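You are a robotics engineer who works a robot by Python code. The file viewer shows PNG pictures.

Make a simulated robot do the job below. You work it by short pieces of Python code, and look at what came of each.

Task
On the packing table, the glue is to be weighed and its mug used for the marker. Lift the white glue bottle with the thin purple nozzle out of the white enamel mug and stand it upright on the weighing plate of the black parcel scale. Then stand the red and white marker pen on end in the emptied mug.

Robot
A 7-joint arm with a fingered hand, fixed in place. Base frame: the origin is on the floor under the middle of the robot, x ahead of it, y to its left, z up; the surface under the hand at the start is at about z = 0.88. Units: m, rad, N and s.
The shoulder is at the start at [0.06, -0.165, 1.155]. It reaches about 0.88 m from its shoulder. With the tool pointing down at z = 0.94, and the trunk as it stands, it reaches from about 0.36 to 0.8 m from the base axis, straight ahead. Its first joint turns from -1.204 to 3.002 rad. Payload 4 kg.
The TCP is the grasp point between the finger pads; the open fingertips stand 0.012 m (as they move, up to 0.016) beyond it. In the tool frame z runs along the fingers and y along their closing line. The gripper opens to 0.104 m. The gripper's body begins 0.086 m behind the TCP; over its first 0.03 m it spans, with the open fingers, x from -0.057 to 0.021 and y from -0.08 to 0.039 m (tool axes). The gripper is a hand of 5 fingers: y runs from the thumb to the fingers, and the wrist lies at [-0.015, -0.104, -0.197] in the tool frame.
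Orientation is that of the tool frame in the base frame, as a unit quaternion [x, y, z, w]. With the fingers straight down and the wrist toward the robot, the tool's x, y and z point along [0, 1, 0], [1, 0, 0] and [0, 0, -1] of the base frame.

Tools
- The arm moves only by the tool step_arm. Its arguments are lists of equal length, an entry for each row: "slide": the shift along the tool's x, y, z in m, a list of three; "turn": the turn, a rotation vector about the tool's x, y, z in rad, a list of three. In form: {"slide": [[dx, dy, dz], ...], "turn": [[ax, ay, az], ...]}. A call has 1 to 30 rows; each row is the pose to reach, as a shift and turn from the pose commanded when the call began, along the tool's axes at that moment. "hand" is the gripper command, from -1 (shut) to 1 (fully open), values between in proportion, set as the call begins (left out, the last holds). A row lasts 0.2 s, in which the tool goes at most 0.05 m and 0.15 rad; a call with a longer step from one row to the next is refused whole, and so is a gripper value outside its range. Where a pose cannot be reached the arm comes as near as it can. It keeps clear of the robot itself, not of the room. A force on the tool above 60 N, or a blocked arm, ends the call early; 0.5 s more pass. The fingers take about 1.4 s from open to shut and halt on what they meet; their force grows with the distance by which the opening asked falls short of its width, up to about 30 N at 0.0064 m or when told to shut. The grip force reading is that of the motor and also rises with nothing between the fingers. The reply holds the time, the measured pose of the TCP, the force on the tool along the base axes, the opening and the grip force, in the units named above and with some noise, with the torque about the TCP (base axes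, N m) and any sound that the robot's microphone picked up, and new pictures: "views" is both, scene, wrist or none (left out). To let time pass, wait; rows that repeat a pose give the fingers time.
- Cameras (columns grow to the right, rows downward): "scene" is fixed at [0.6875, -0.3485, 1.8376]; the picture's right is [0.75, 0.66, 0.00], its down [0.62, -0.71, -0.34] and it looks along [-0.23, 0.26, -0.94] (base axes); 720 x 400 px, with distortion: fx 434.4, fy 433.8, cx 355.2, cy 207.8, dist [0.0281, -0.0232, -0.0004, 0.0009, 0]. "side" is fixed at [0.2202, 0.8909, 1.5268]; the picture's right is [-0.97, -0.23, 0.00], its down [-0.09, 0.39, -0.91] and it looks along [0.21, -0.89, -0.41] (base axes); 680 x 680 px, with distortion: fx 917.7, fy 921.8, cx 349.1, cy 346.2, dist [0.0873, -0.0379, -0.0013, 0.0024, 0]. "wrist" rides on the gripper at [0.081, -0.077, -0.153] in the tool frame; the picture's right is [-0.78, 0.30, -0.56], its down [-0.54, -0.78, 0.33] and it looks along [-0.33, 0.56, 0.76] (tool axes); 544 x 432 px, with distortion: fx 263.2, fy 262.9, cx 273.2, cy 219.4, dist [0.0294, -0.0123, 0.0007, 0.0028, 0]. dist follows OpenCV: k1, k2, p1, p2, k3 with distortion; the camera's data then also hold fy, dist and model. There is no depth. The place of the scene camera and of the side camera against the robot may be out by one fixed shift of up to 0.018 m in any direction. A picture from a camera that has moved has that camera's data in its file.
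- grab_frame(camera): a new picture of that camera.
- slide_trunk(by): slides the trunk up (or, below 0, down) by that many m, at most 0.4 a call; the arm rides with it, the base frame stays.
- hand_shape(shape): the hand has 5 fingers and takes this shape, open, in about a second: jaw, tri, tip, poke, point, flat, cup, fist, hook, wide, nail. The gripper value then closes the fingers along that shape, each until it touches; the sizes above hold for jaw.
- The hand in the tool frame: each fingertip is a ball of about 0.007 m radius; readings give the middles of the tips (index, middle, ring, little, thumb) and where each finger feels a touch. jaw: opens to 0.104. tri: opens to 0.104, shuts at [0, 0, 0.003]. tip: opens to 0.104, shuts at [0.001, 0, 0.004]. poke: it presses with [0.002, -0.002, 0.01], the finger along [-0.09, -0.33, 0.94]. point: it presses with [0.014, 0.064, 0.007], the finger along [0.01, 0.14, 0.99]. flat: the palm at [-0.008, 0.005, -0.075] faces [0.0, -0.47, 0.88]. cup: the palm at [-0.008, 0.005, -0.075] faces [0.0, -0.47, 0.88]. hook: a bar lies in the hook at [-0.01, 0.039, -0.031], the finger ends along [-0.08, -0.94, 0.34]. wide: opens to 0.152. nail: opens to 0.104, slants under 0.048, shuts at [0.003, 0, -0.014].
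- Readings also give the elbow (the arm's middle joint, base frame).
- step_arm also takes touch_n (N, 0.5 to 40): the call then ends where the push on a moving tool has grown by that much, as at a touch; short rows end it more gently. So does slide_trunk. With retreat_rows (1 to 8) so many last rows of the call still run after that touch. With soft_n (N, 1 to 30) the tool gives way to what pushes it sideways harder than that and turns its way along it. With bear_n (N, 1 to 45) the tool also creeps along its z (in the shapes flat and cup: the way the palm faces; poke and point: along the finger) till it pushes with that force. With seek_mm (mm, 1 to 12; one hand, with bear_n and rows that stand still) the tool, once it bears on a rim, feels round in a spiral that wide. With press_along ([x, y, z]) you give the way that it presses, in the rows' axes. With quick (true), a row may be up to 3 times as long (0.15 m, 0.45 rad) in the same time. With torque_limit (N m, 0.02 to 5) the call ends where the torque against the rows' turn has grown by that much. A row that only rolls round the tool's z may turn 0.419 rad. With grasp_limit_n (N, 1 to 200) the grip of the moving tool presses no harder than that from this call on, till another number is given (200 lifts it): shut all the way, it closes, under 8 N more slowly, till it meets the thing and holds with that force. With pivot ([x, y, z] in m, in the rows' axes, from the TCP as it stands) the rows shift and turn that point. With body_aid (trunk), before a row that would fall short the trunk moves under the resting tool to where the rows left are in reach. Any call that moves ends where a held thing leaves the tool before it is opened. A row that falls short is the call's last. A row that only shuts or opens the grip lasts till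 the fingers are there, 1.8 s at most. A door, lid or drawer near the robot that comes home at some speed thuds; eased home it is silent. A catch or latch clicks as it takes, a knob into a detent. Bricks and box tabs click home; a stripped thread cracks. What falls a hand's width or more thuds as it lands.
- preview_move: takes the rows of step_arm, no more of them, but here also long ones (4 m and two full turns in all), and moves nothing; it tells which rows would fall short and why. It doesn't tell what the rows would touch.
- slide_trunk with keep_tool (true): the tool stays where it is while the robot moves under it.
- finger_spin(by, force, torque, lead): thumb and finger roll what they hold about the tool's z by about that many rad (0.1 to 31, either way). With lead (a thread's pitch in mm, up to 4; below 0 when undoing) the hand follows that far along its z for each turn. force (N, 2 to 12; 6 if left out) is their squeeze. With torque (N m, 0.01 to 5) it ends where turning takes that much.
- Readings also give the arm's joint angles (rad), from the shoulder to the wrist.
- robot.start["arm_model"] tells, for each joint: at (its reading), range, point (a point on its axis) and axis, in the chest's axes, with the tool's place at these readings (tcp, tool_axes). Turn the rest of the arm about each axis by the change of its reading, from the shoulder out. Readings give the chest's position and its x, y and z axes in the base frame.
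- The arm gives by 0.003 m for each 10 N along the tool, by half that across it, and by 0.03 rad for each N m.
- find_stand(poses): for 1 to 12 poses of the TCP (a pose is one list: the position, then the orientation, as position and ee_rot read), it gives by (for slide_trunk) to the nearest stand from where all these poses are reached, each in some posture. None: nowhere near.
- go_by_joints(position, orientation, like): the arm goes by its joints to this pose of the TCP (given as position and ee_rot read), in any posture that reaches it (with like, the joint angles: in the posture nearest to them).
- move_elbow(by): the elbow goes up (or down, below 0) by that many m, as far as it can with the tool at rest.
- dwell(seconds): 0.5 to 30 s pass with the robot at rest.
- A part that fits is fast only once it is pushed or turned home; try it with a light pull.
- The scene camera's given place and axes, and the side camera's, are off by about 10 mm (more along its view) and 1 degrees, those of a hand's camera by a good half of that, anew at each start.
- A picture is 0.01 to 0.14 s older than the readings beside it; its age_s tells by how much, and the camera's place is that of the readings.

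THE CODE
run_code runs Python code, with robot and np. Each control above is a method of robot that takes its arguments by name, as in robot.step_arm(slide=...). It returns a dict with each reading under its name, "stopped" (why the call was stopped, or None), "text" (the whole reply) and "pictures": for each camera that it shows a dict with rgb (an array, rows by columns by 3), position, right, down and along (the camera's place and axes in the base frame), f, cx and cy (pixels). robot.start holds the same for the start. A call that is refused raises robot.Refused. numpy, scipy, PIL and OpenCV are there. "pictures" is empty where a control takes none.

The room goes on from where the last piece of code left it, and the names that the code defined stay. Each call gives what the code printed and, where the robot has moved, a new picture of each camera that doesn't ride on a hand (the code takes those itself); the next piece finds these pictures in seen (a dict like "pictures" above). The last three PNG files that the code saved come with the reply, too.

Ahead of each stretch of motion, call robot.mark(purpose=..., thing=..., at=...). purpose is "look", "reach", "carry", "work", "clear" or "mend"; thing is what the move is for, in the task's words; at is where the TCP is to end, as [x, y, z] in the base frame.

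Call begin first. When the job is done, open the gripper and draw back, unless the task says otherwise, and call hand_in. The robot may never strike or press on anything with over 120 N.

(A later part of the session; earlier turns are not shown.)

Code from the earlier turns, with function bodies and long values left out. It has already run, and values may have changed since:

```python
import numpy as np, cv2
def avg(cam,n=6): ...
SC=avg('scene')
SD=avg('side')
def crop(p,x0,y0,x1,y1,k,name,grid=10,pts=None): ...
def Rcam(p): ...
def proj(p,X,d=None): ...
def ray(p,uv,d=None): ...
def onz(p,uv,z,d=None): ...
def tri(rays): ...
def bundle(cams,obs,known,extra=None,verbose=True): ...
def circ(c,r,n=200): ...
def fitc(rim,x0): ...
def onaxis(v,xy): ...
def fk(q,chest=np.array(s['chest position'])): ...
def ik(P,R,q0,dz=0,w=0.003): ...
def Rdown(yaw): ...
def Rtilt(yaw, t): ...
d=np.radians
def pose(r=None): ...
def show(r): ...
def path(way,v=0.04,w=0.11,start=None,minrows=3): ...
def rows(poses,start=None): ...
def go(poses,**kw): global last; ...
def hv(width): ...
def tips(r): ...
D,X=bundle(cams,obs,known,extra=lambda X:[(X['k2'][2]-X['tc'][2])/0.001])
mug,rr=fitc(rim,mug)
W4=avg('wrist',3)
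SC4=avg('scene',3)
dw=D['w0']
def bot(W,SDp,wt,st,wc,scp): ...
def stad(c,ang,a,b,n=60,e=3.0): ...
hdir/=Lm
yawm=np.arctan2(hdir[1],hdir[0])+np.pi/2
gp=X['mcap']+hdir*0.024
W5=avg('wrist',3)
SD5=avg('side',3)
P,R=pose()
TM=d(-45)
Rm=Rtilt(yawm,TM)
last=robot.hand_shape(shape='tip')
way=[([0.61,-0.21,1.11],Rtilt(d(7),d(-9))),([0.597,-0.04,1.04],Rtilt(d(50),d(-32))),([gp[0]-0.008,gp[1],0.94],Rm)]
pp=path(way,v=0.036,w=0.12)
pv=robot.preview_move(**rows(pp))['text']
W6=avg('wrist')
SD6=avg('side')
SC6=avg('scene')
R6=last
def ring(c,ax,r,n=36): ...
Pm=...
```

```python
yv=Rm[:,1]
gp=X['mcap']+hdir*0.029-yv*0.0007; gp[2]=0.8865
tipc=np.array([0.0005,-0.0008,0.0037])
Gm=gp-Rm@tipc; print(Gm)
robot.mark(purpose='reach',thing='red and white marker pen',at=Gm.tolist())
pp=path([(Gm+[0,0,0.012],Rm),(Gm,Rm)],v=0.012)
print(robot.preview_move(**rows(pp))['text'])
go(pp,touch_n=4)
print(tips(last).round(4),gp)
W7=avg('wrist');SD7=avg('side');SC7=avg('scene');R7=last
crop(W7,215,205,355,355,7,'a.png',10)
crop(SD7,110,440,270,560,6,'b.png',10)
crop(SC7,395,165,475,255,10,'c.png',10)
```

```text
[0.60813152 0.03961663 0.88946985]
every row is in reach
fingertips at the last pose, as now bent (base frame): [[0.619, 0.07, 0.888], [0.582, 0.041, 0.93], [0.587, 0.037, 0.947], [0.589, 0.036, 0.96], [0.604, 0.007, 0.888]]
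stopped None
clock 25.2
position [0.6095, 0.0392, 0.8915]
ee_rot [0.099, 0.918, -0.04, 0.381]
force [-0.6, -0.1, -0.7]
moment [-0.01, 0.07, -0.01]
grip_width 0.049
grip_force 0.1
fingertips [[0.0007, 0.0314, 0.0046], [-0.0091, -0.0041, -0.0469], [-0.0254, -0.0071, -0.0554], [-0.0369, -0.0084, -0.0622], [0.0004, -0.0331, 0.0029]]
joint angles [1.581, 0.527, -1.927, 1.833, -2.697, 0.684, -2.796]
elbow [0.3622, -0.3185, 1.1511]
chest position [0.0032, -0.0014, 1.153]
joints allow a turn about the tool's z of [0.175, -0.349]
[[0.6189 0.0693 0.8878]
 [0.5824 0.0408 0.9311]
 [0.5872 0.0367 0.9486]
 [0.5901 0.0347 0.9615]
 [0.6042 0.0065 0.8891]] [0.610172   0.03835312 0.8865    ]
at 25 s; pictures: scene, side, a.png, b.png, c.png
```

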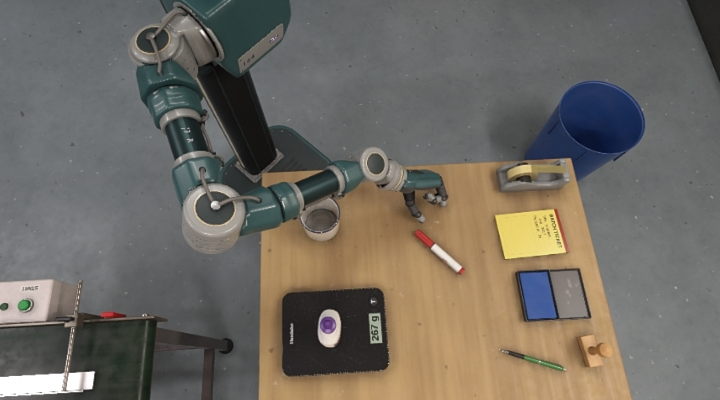

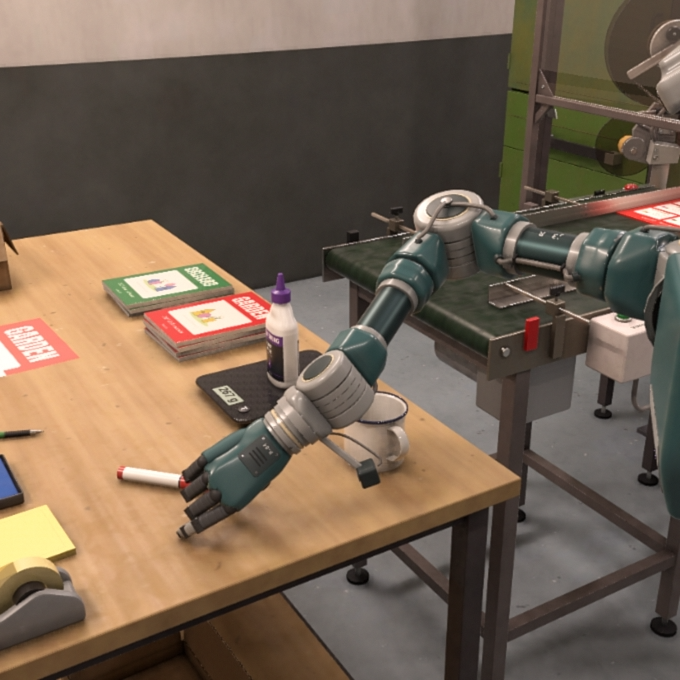

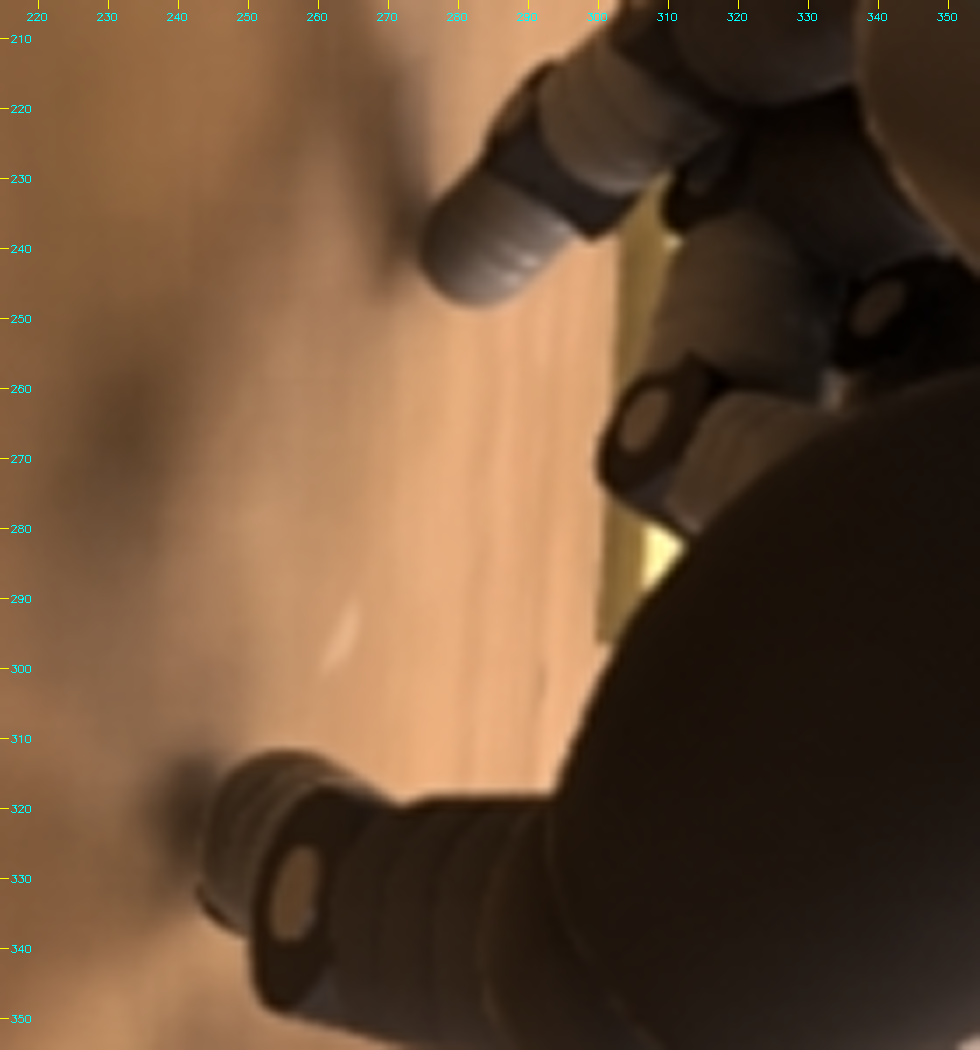

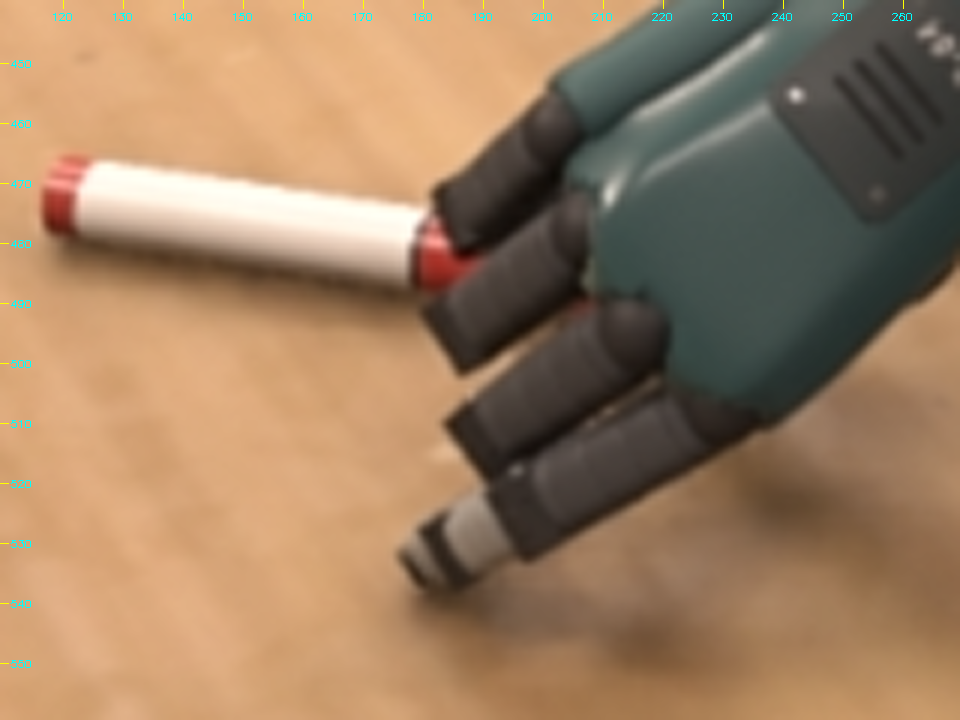

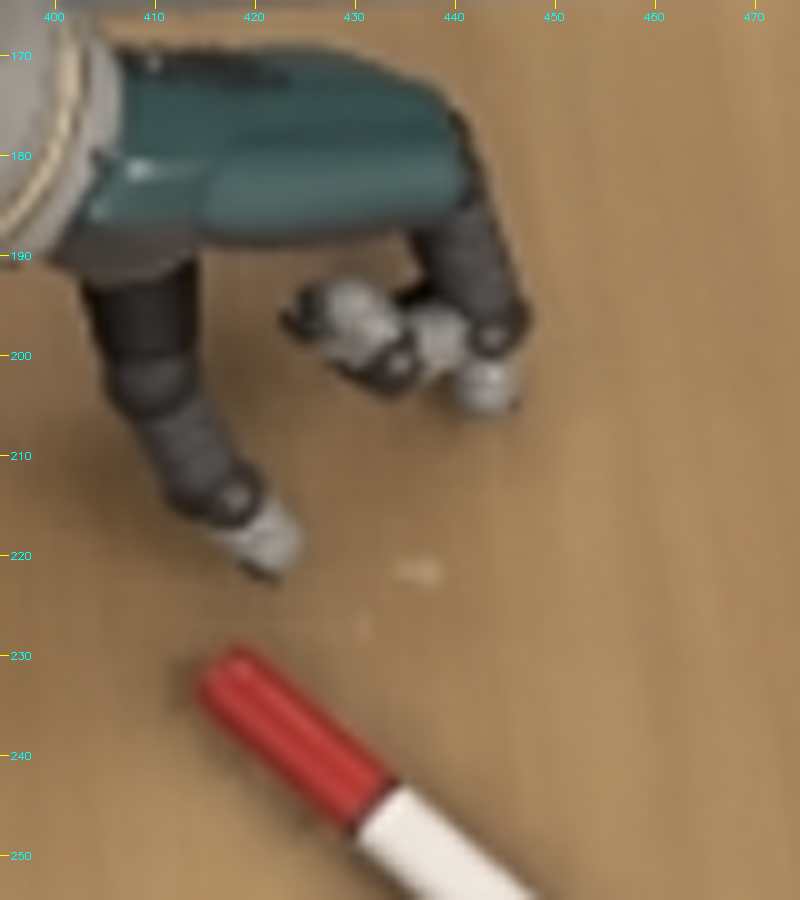

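```python
SC8=avg('scene');SD8=avg('side');W8=avg('wrist')
print(np.abs(SC8['rgb'][220:290,400:480].astype(int)-SC7['rgb'][220:290,400:480]).max(), np.abs(seen['scene']['rgb'][220:290,400:480].astype(int)-SC8['rgb'][220:290,400:480]).max())
crop(SC8,400,210,480,290,10,'a.png',10)
crop(W8,0,0,544,432,2,'b.png',20)
print(R7['text'])
```

```text
2 3
clock: 25.2
position: [0.6095, 0.0392, 0.8915]
ee_rot: [0.099, 0.918, -0.04, 0.381]
force: [-0.6, -0.1, -0.7]
moment: [-0.01, 0.07, -0.01]
grip_width: 0.049
grip_force: 0.1
shape: tip
fingertips: [[0.0007, 0.0314, 0.0046], [-0.0091, -0.0041, -0.0469], [-0.0254, -0.0071, -0.0554], [-0.0369, -0.0084, -0.0622], [0.0004, -0.0331, 0.0029]]
joint angles: [1.581, 0.527, -1.927, 1.833, -2.697, 0.684, -2.796]
elbow: [0.3622, -0.3185, 1.1511]
joints allow a turn about the tool's z of: [0.175, -0.349]
trunk travel left (down, up): [-0.646, 0.264]
chest position: [0.0032, -0.0014, 1.153]
chest axes: [[1.0, 0.0, -0.003], [0.0, 1.0, 0.0018], [0.003, -0.0018, 1.0]]
at 25 s; pictures: a.png, b.png
```

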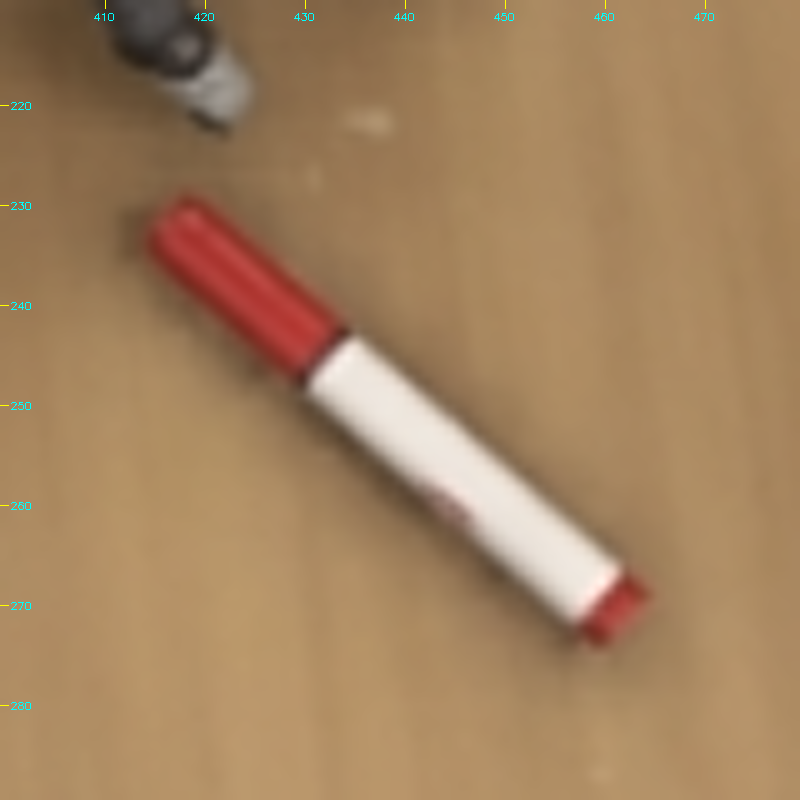

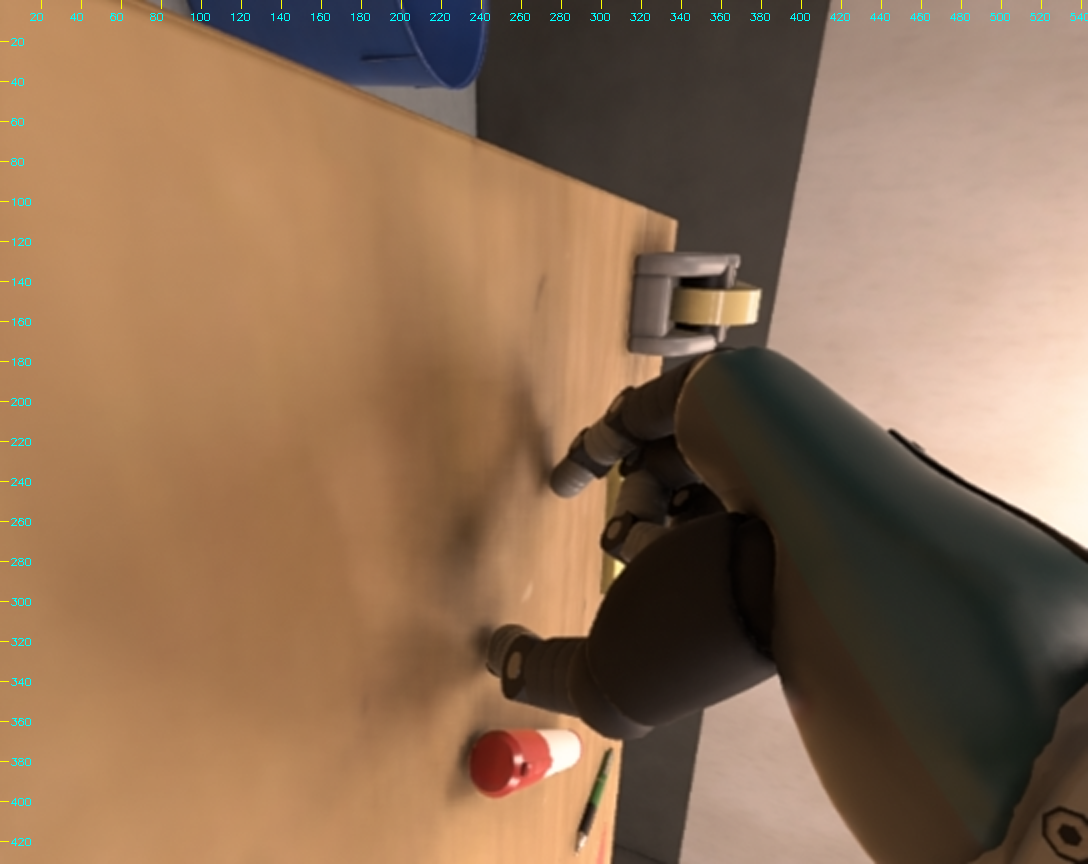

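```python
crop(W8,220,345,310,410,10,'a.png',10)
cap=tri([ray(SC,(416,231.3),D['sc']),ray(W8,(244.5,381.5),dw)])
jun=tri([ray(SC,(432,245.2),D['sc']),ray(SD,(181,480.8),D['sd'])])
tail=tri([ray(SC,(462.3,271.6),D['sc']),ray(SD,(118,471.3),D['sd'])])
print(cap,jun,tail,np.linalg.norm(tail-cap))
print([onz(SC,uv,0.8863,D['sc']).round(4) for uv in[(416,231.3),(432,245.2),(462.3,271.6)]])
h2=tail-cap;h2[2]=0;h2/=np.linalg.norm(h2); print(np.degrees(np.arctan2(h2[1],h2[0])))
Pm=np.r_[ring(cap,h2,0.007),ring(jun,h2,0.0092),ring(tail,h2,0.008)]
crop(W8,220,345,310,410,10,'b.png',10,proj(W8,Pm,dw))
for t in (-45,-50,-55):
  for yaw in (85,88,90):
    q,e,pts=ik(np.array([0.635,-0.02,0.89]),Rtilt(d(yaw),d(t)),np.array(last['joint angles'])); print(t,yaw,q.round(2),round(e,4),pts[3].round(2),pts[5].round(2))
```

```text
[ 0.612818   -0.02614022  0.88707999] [ 0.66132535 -0.02561177  0.88663493] [ 0.74968904 -0.02756304  0.88606241] 0.13688220808343762
[array([ 0.6131, -0.0245,  0.8863]), array([ 0.661 , -0.0256,  0.8863]), array([ 0.7489, -0.028 ,  0.8863])]
-0.5955895752640278
-45 85 [ 1.71  0.64 -2.12  1.74 -2.6   0.32 -2.93] 0.0 [ 0.34 -0.35  1.18] [ 0.5  -0.11  1.04]
-45 88 [ 1.75  0.62 -2.18  1.73 -2.61  0.23 -2.91] 0.0 [ 0.34 -0.35  1.2 ] [ 0.5  -0.12  1.04]
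-45 90 [ 1.78  0.61 -2.22  1.71 -2.63  0.17 -2.9 ] 0.0 [ 0.34 -0.35  1.2 ] [ 0.51 -0.12  1.04]
-50 85 [ 1.6   0.68 -2.    1.78 -2.77  0.39 -2.92] 0.0 [ 0.34 -0.36  1.16] [ 0.49 -0.11  1.03]
-50 88 [ 1.63  0.68 -2.04  1.76 -2.76  0.31 -2.94] 0.0 [ 0.33 -0.37  1.16] [ 0.49 -0.12  1.03]
-50 90 [ 1.65  0.68 -2.07  1.75 -2.75  0.26 -2.94] 0.0 [ 0.33 -0.37  1.17] [ 0.49 -0.12  1.03]
-55 85 [ 1.5   0.71 -1.89  1.8  -2.84  0.45 -2.98] 0.0202 [ 0.33 -0.37  1.13] [ 0.48 -0.11  1.02]
-55 88 [ 1.54  0.71 -1.93  1.79 -2.84  0.37 -2.98] 0.0194 [ 0.33 -0.37  1.14] [ 0.48 -0.12  1.02]
-55 90 [ 1.56  0.72 -1.97  1.77 -2.84  0.31 -2.98] 0.0195 [ 0.33 -0.37  1.14] [ 0.49 -0.12  1.02]
at 25 s; pictures: a.png, b.png
```

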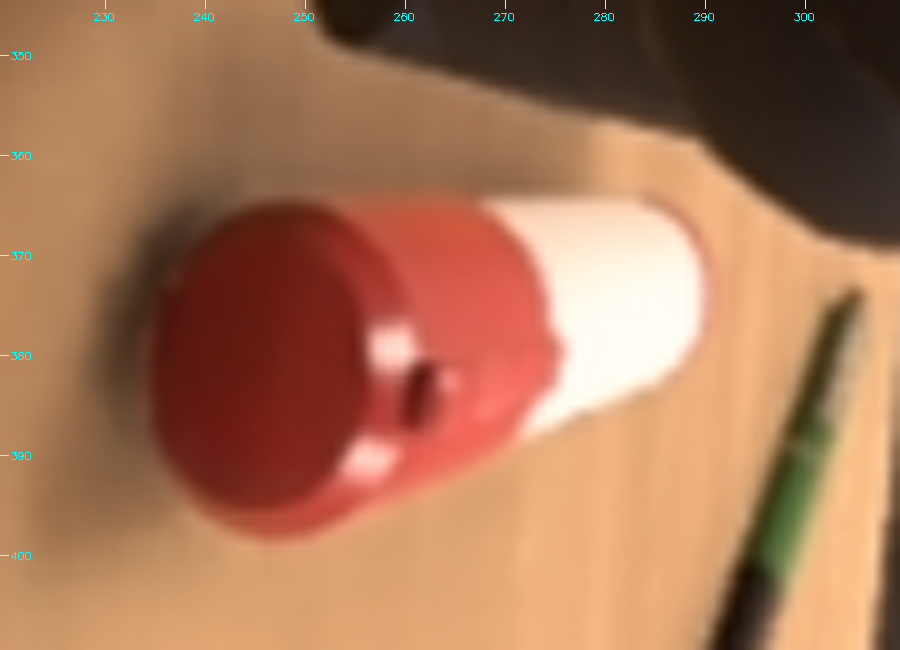

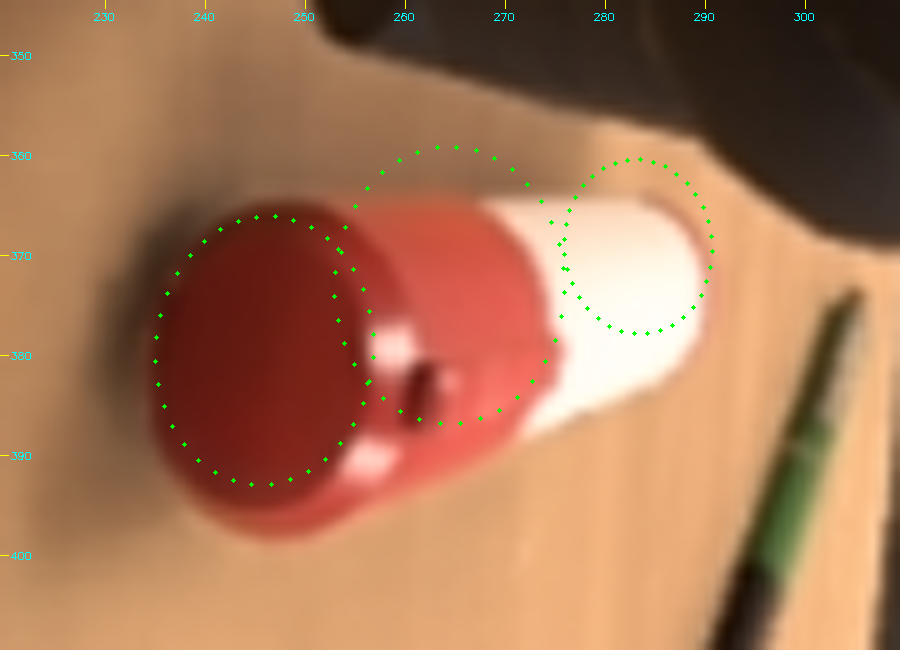

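```python
Pc=np.array(W8['position']); Rw=Rcam(W8); print(Pc,Rw[:,2])
def box(Pc,Rw,a=0.014,back=0.028,front=0.0): return np.array([Pc+Rw@[i*a,j*a,k] for i in(-1,1) for j in(-1,1) for k in(-back,front)])
crop(SD8,300,380,420,500,8,'a.png',10,proj(SD,np.r_[[Pc],box(Pc,Rw)],D['sd']))
crop(SC4,280,200,360,280,10,'b.png',10,proj(SC,np.r_[[W4['position']],box(np.array(W4['position']),Rcam(W4))],D['sc']))
```

```text
[ 4.301e-01 -5.000e-04  9.399e-01] [ 0.87537474  0.37989795 -0.29899265]
at 25 s; pictures: a.png, b.png
```

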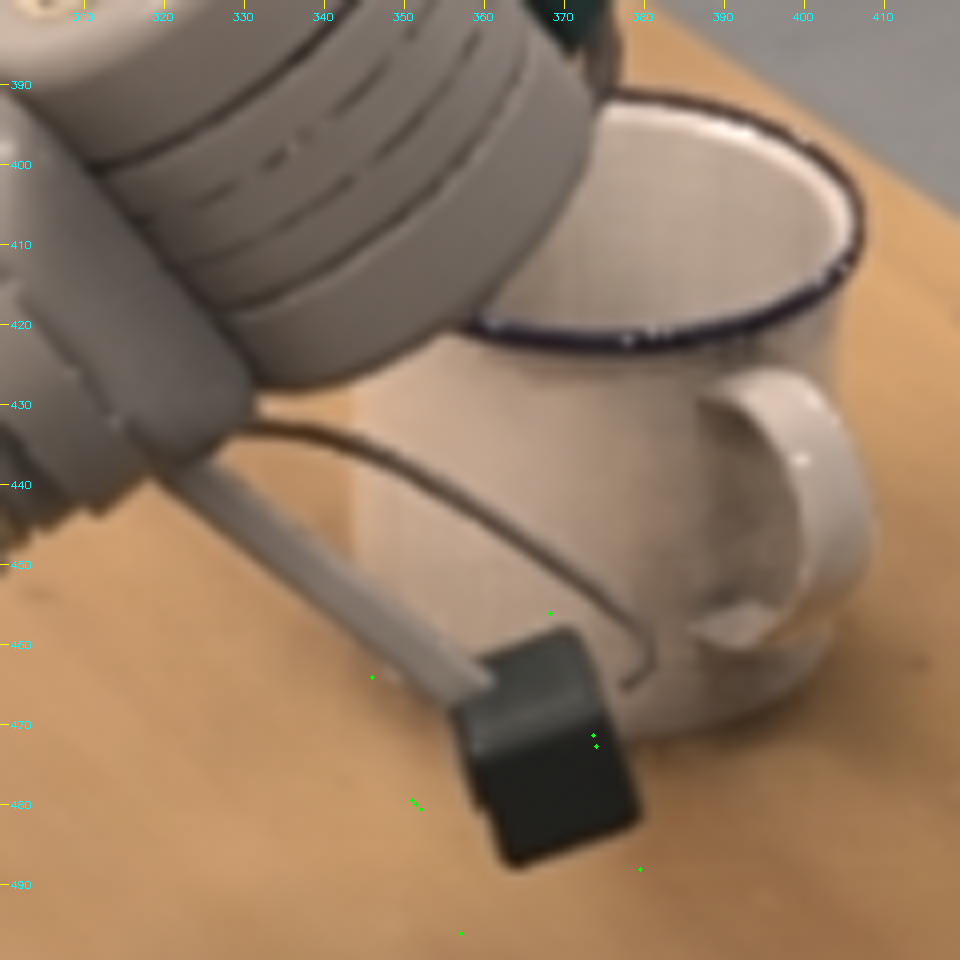

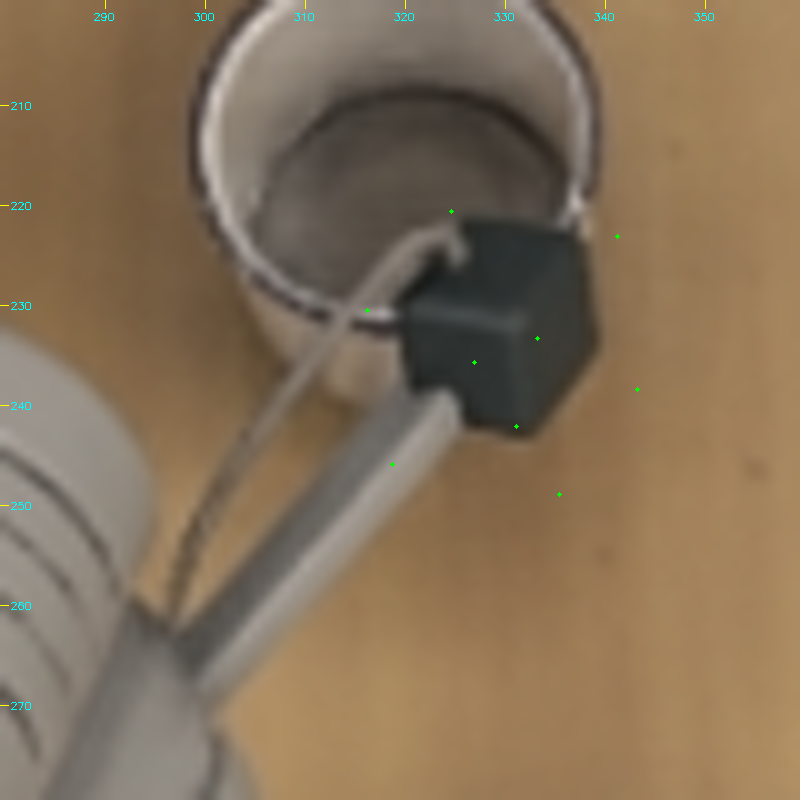

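```python
P7,Rr7=pose(R7)
hs=np.r_[box(Pc,Rw,0.012,0.03,-0.006),[Pc+Rw@[0,0,-0.04],Pc+Rw@[0.012,0.008,-0.04]]]
hs_t=(hs-P7)@Rr7
def mugclear(pts):
    dr=np.linalg.norm(pts[:,:2]-mug[:2],axis=1)-0.045; dz=pts[:,2]-0.96
    a=np.where((dr>0)&(dz>0),np.hypot(dr,dz),np.maximum(dr,dz))
    hp=np.array([[*(mug[:2]+np.array([-0.68,0.73])*r),z] for r,z in[(0.055,0.945),(0.07,0.935),(0.072,0.915),(0.06,0.897)]])
    return min(a.min(),np.min(np.linalg.norm(pts[:,None]-hp[None],axis=2))-0.008)
cap2=np.array([0.613,-0.0262,0.8863]); h2=np.array([np.cos(d(-1.5)),np.sin(d(-1.5)),0])
gp=cap2+h2*0.03
for t in (-32,-36,-40,-45):
  for yaw in (74,78,82,86,88.5):
    Rr=Rtilt(d(yaw),d(t)); Pp=gp-Rr@tipc
    q,e,pts=ik(Pp,Rr,np.array(last['joint angles']))
    pv=robot.preview_move(**rows(path([(P7+[0.003,0,0.035],Rr7),(Pp+[-0.003,0,0.035],Rr),(Pp,Rr)],v=0.02)))['text'].split('\n')[0]
    print(t,yaw,round(mugclear(hs_t@Rr.T+Pp),3),q.round(2),round(e,4),pv[:150])
```

```text
-32 74 0.035 [ 1.84  0.52 -2.25  1.65 -2.12  0.32 -2.98] 0.0001 every row is in reach
-32 78 0.026 [ 1.98  0.4  -2.49  1.63 -2.31  0.1  -2.67] 0.0 every row is in reach
-32 82 0.02 [ 2.    0.38 -2.55  1.61 -2.49 -0.   -2.5 ] 0.0003 every row is in reach
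-32 86 0.018 [ 1.99  0.39 -2.55  1.58 -2.77 -0.08 -2.28] 0.0001 every row is in reach
-32 88.5 0.018 [ 1.99  0.39 -2.55  1.56 -2.79 -0.13 -2.3 ] 0.0001 every row is in reach
-36 74 0.032 [ 1.72  0.59 -2.08  1.69 -2.29  0.44 -2.98] 0.0 every row is in reach
-36 78 0.019 [ 1.82  0.55 -2.23  1.67 -2.26  0.3  -2.97] 0.0 every row is in reach
-36 82 0.009 [ 1.92  0.48 -2.4   1.65 -2.4   0.13 -2.76] 0.0 every row is in reach
-36 86 0.006 [ 1.95  0.45 -2.47  1.63 -2.51  0.02 -2.65] 0.0 every row is in reach
-36 88.5 0.006 [ 1.96  0.44 -2.49  1.61 -2.58 -0.04 -2.61] 0.0 every row is in reach
-40 74 0.032 [ 1.67  0.61 -2.03  1.73 -2.47  0.5  -2.9 ] 0.0 every row is in reach
-40 78 0.019 [ 1.73  0.6  -2.11  1.71 -2.43  0.39 -2.94] 0.0 every row is in reach
-40 82 0.006 [ 1.8   0.57 -2.23  1.69 -2.43  0.26 -2.91] 0.0 every row is in reach
-40 86 -0.005 [ 1.87  0.54 -2.34  1.67 -2.51  0.14 -2.82] 0.0 every row is in reach
-40 88.5 -0.006 [ 1.89  0.52 -2.38  1.65 -2.56  0.07 -2.76] 0.0 every row is in reach
-45 74 0.034 [ 1.61  0.63 -1.97  1.77 -2.65  0.57 -2.84] 0.0 every row is in reach
-45 78 0.019 [ 1.64  0.64 -2.01  1.75 -2.62  0.47 -2.89] 0.0 every row is in reach
-45 82 0.006 [ 1.68  0.64 -2.08  1.74 -2.6   0.37 -2.92] 0.0 every row is in reach
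-45 86 -0.006 [ 1.74  0.63 -2.16  1.72 -2.6   0.26 -2.92] 0.0 every row is in reach
-45 88.5 -0.012 [ 1.77  0.62 -2.21  1.7  -2.62  0.19 -2.9 ] 0.0 every row is in reach
at 25 s; pictures: scene, side
```

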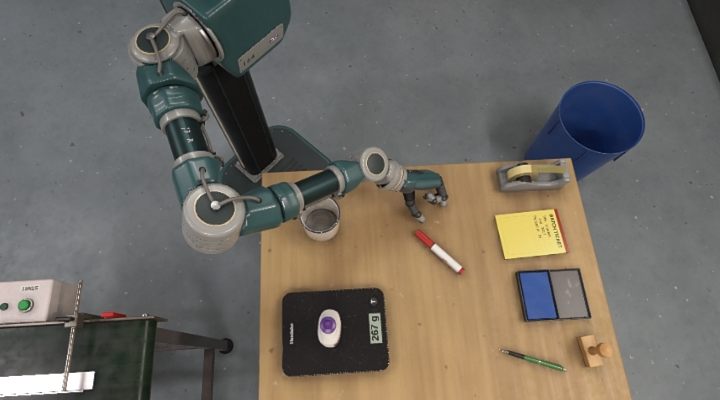

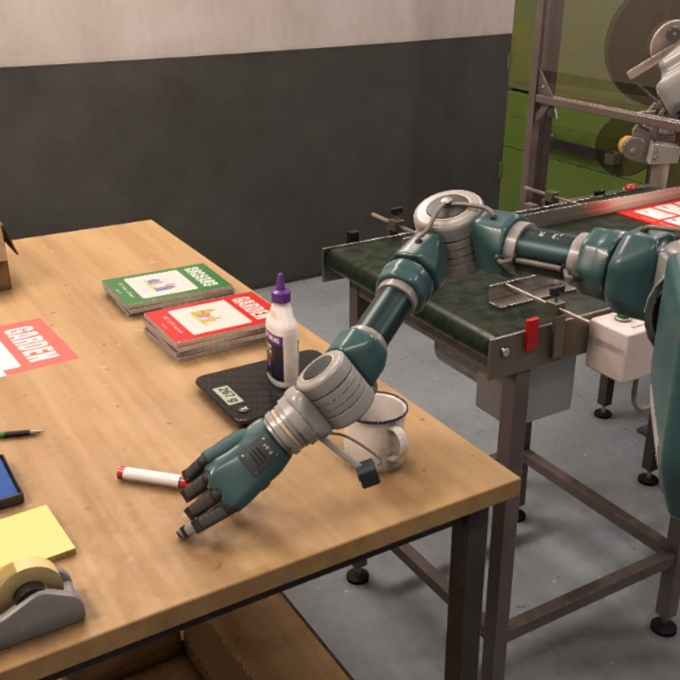

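```python
Rm=Rtilt(d(77),d(-43)); gp=cap2+h2*0.029; gp[2]=0.8862
Gm=gp-Rm@tipc; print(Gm,mugclear(hs_t@Rm.T+Gm))
robot.mark(purpose='mend',thing='red and white marker pen',at=Gm.tolist())
P,R=pose()
pp=path([(P+[0.002,0,0.036],R),(Gm+[0,0.004,0.038],Rm),(Gm+[0,0,0.026],Rm)],v=0.02)
print(len(pp),[p.round(3).tolist() for p,_ in pp],min(mugclear(hs_t@r.T+p) for p,r in pp))
go(pp)
W9=avg('wrist');SD9=avg('side');SC9=avg('scene');R9=last
Pm=np.r_[ring(cap2,h2,0.007),ring(cap2+h2*0.048,h2,0.0092),ring(cap2+h2*0.136,h2,0.008),tips(last)]
crop(W9,180,205,330,355,6,'a.png',10,proj(W9,Pm,dw))
crop(SC9,395,195,475,285,8,'c.png',10,proj(SC,Pm,D['sc']))
```

```text
[ 0.64006761 -0.02569425  0.88924701] 0.022537465783618954
8 [[0.61, 0.039, 0.898], [0.611, 0.039, 0.911], [0.614, 0.034, 0.924], [0.621, 0.019, 0.927], [0.629, 0.002, 0.927], [0.636, -0.015, 0.925], [0.64, -0.024, 0.921], [0.64, -0.026, 0.915]] 0.024599365168012623
stopped None
clock 27.2
position [0.6405, -0.0258, 0.9146]
ee_rot [0.107, 0.923, -0.042, 0.366]
force [0.5, 0.0, -0.4]
moment [-0.04, -0.01, -0.02]
grip_width 0.049
grip_force 0.2
fingertips [[0.0007, 0.0314, 0.0046], [-0.0091, -0.0041, -0.0469], [-0.0254, -0.0071, -0.0554], [-0.0369, -0.0084, -0.0622], [0.0004, -0.0331, 0.0029]]
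joint angles [1.759, 0.628, -2.07, 1.787, -2.499, 0.483, -2.89]
elbow [0.3411, -0.3504, 1.1956]
chest position [0.0042, -0.0029, 1.1532]
joints allow a turn about the tool's z of [0.349, -0.175]
at 27 s; pictures: scene, side, a.png, c.png
```

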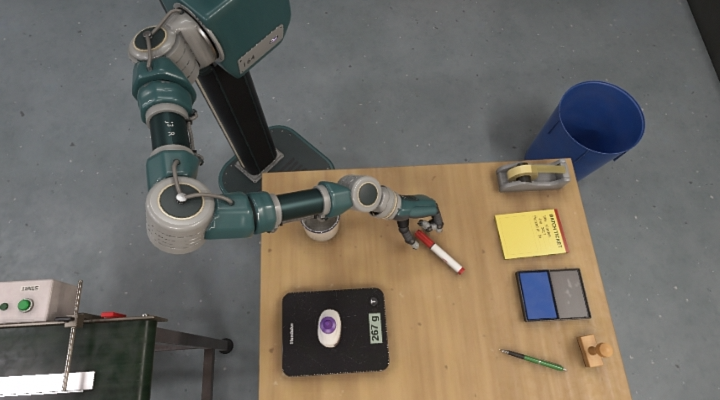

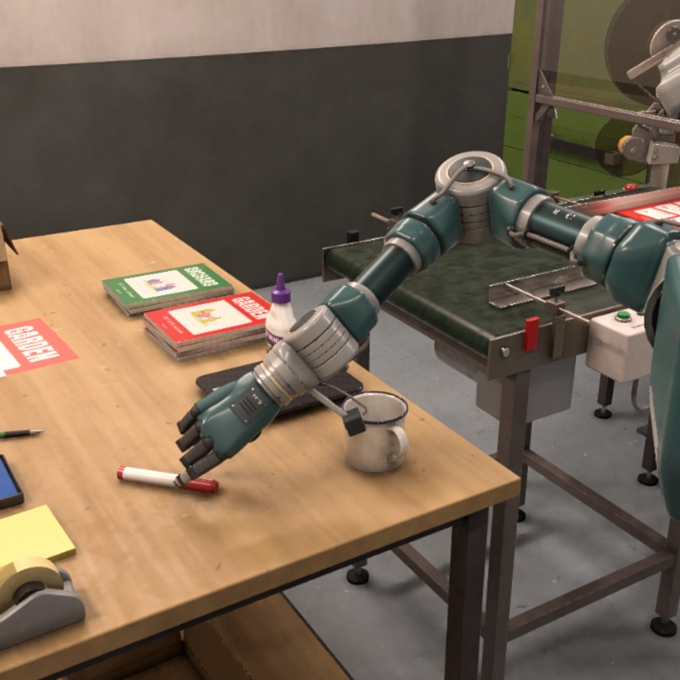

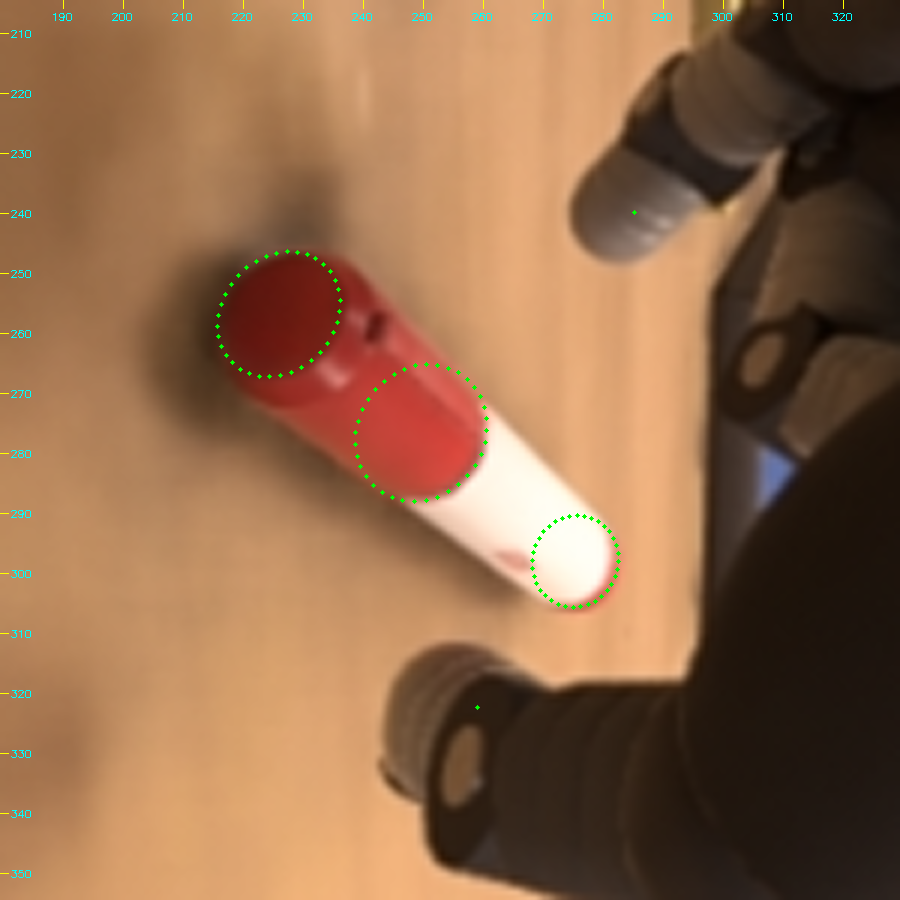

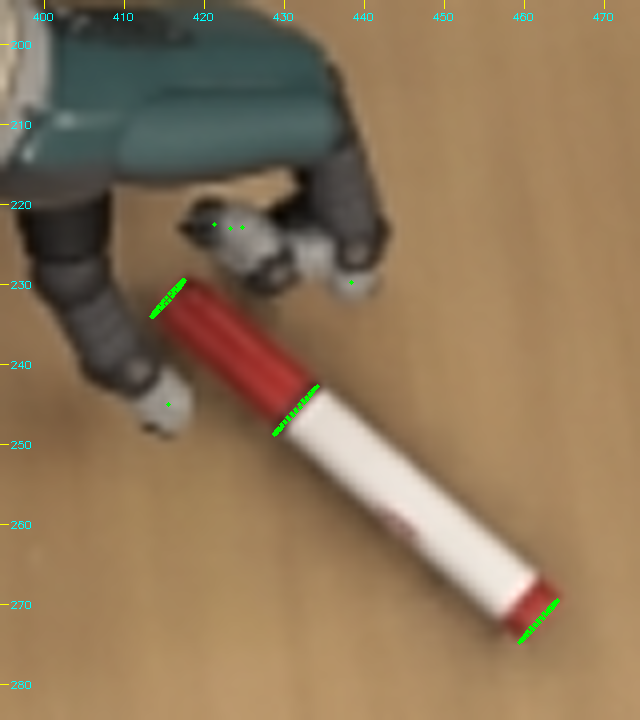

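```python
robot.mark(purpose='reach',thing='red and white marker pen',at=Gm.tolist())
go(path([(Gm+[-0.0005,0,-0.0004],Rm)],v=0.01),touch_n=4,hand=hv(0.04))
print(tips(last).round(4),gp)
W9=avg('wrist');SD9=avg('side');SC9=avg('scene');R9=last
Pm=np.r_[ring(cap2,h2,0.007),ring(cap2+h2*0.048,h2,0.0092),ring(cap2+h2*0.136,h2,0.008),tips(last)]
crop(W9,200,205,350,355,6,'a.png',10,proj(W9,Pm,dw))
crop(SC9,395,195,475,285,8,'c.png',10,proj(SC,Pm,D['sc']))
```

```text
stopped None
clock 28.7
position [0.6391, -0.0262, 0.8905]
ee_rot [0.104, 0.925, -0.043, 0.364]
force [-0.4, -0.3, 3.2]
moment [0.08, 0.0, -0.01]
grip_width 0.0408
grip_force 0.1
fingertips [[0.0005, 0.0263, 0.0036], [-0.0091, -0.0041, -0.0469], [-0.0254, -0.0071, -0.0554], [-0.0369, -0.0084, -0.0622], [-0.0004, -0.0283, 0.0035]]
joint angles [1.693, 0.625, -2.054, 1.765, -2.562, 0.478, -2.875]
elbow [0.3443, -0.3483, 1.1754]
chest position [0.0038, -0.0029, 1.1533]
touch [[0.003, 0.029, 0.0128], None, None, None, [0.0045, -0.0313, 0.012]]
joints allow a turn about the tool's z of [0.349, -0.349]
[[ 0.647  -0.001   0.8874]
 [ 0.6135 -0.0244  0.931 ]
 [ 0.6189 -0.0286  0.9484]
 [ 0.6223 -0.0307  0.9612]
 [ 0.6354 -0.0544  0.8883]] [ 0.64199006 -0.02695913  0.8862    ]
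at 29 s; pictures: scene, side, a.png, c.png
```

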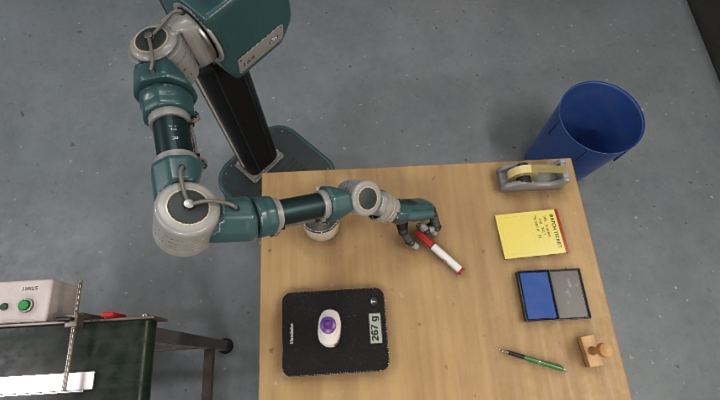

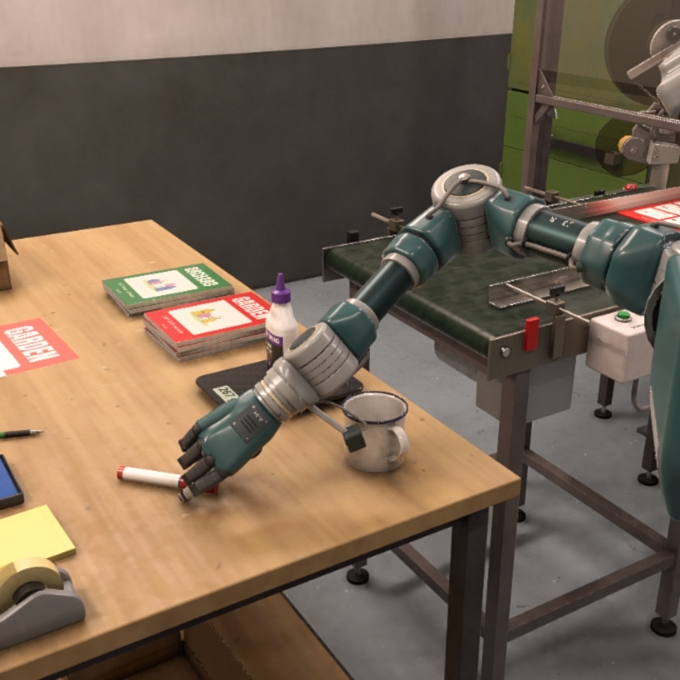

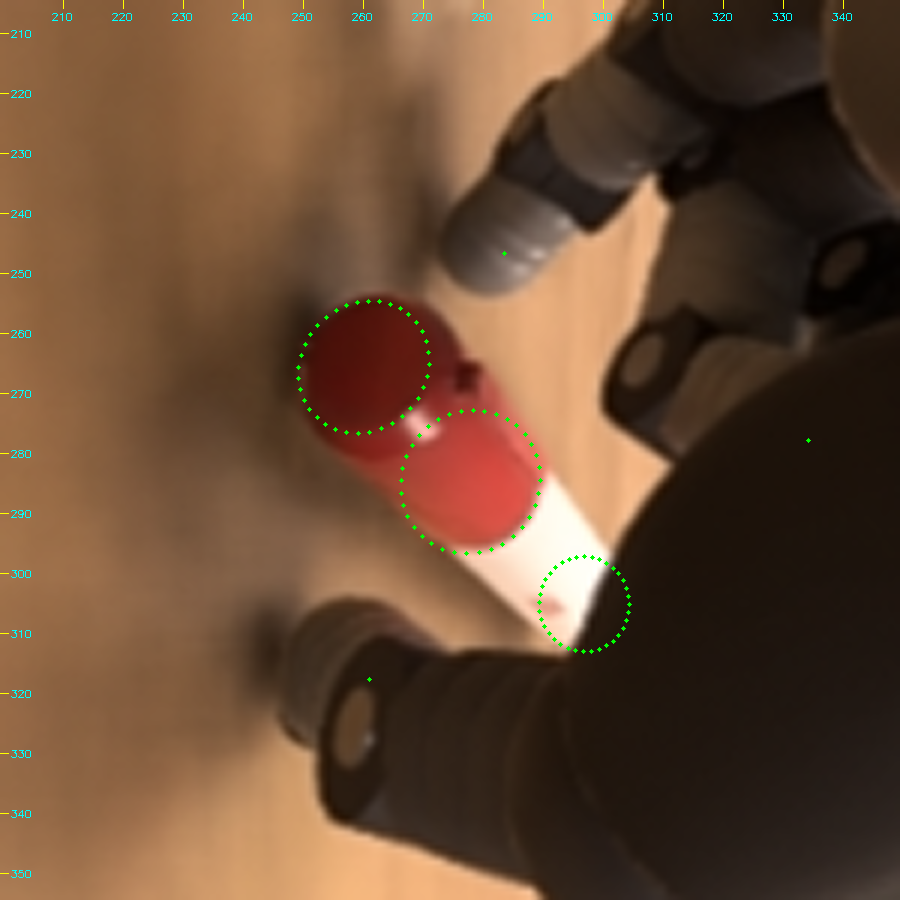

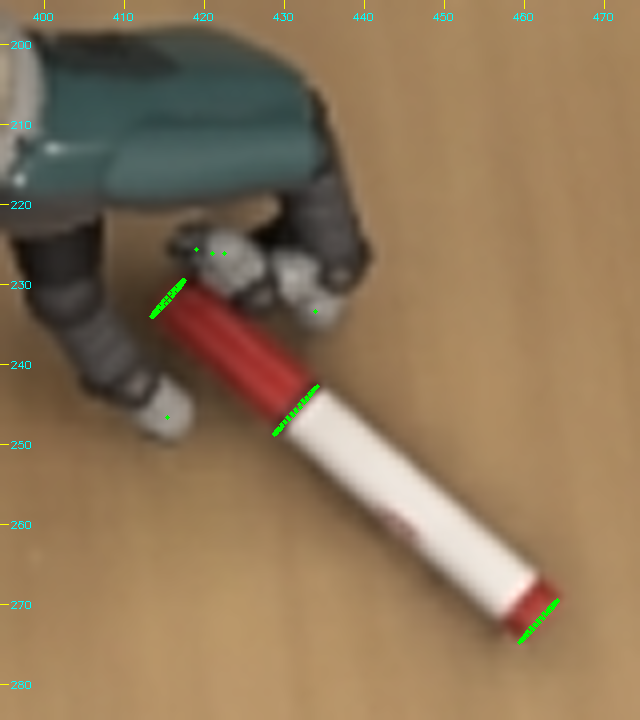

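```python
P,R=pose()
last=robot.step_arm(slide=[(R.T@[0,0,0.001]).tolist()]*2,turn=[[0,0,0]]*2,hand=-1,grasp_limit_n=15); show(last)
print(tips(last).round(4))
W9=avg('wrist');SD9=avg('side');SC9=avg('scene');R9=last
Pm=np.r_[ring(cap2,h2,0.007),ring(cap2+h2*0.048,h2,0.0092),ring(cap2+h2*0.136,h2,0.008),tips(last)]
crop(W9,200,205,350,355,6,'a.png',10,proj(W9,Pm,dw))
crop(SC9,395,195,475,285,8,'c.png',10,proj(SC,Pm,D['sc']))
```

```text
stopped None
clock 29.6
position [0.6397, -0.0256, 0.8909]
ee_rot [0.105, 0.925, -0.043, 0.362]
force [0.3, 0.5, 2.4]
moment [0.03, -0.05, 0.01]
grip_width 0.0238
grip_force 0.0
fingertips [[-0.0002, 0.0191, 0.0038], [-0.0091, -0.0041, -0.0469], [-0.0254, -0.0071, -0.0554], [-0.0369, -0.0084, -0.0622], [-0.0016, -0.0188, 0.003]]
joint angles [1.693, 0.625, -2.054, 1.765, -2.56, 0.478, -2.875]
elbow [0.3448, -0.3472, 1.1777]
chest position [0.0038, -0.0027, 1.1532]
touch [[0.0021, 0.0231, 0.0124], None, None, None, None]
joints allow a turn about the tool's z of [0.349, -0.349]
[[ 0.6467 -0.0076  0.8882]
 [ 0.6143 -0.0238  0.9315]
 [ 0.6197 -0.028   0.9488]
 [ 0.6231 -0.0301  0.9616]
 [ 0.6386 -0.0446  0.8899]]
at 30 s; pictures: scene, side, a.png, c.png
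```

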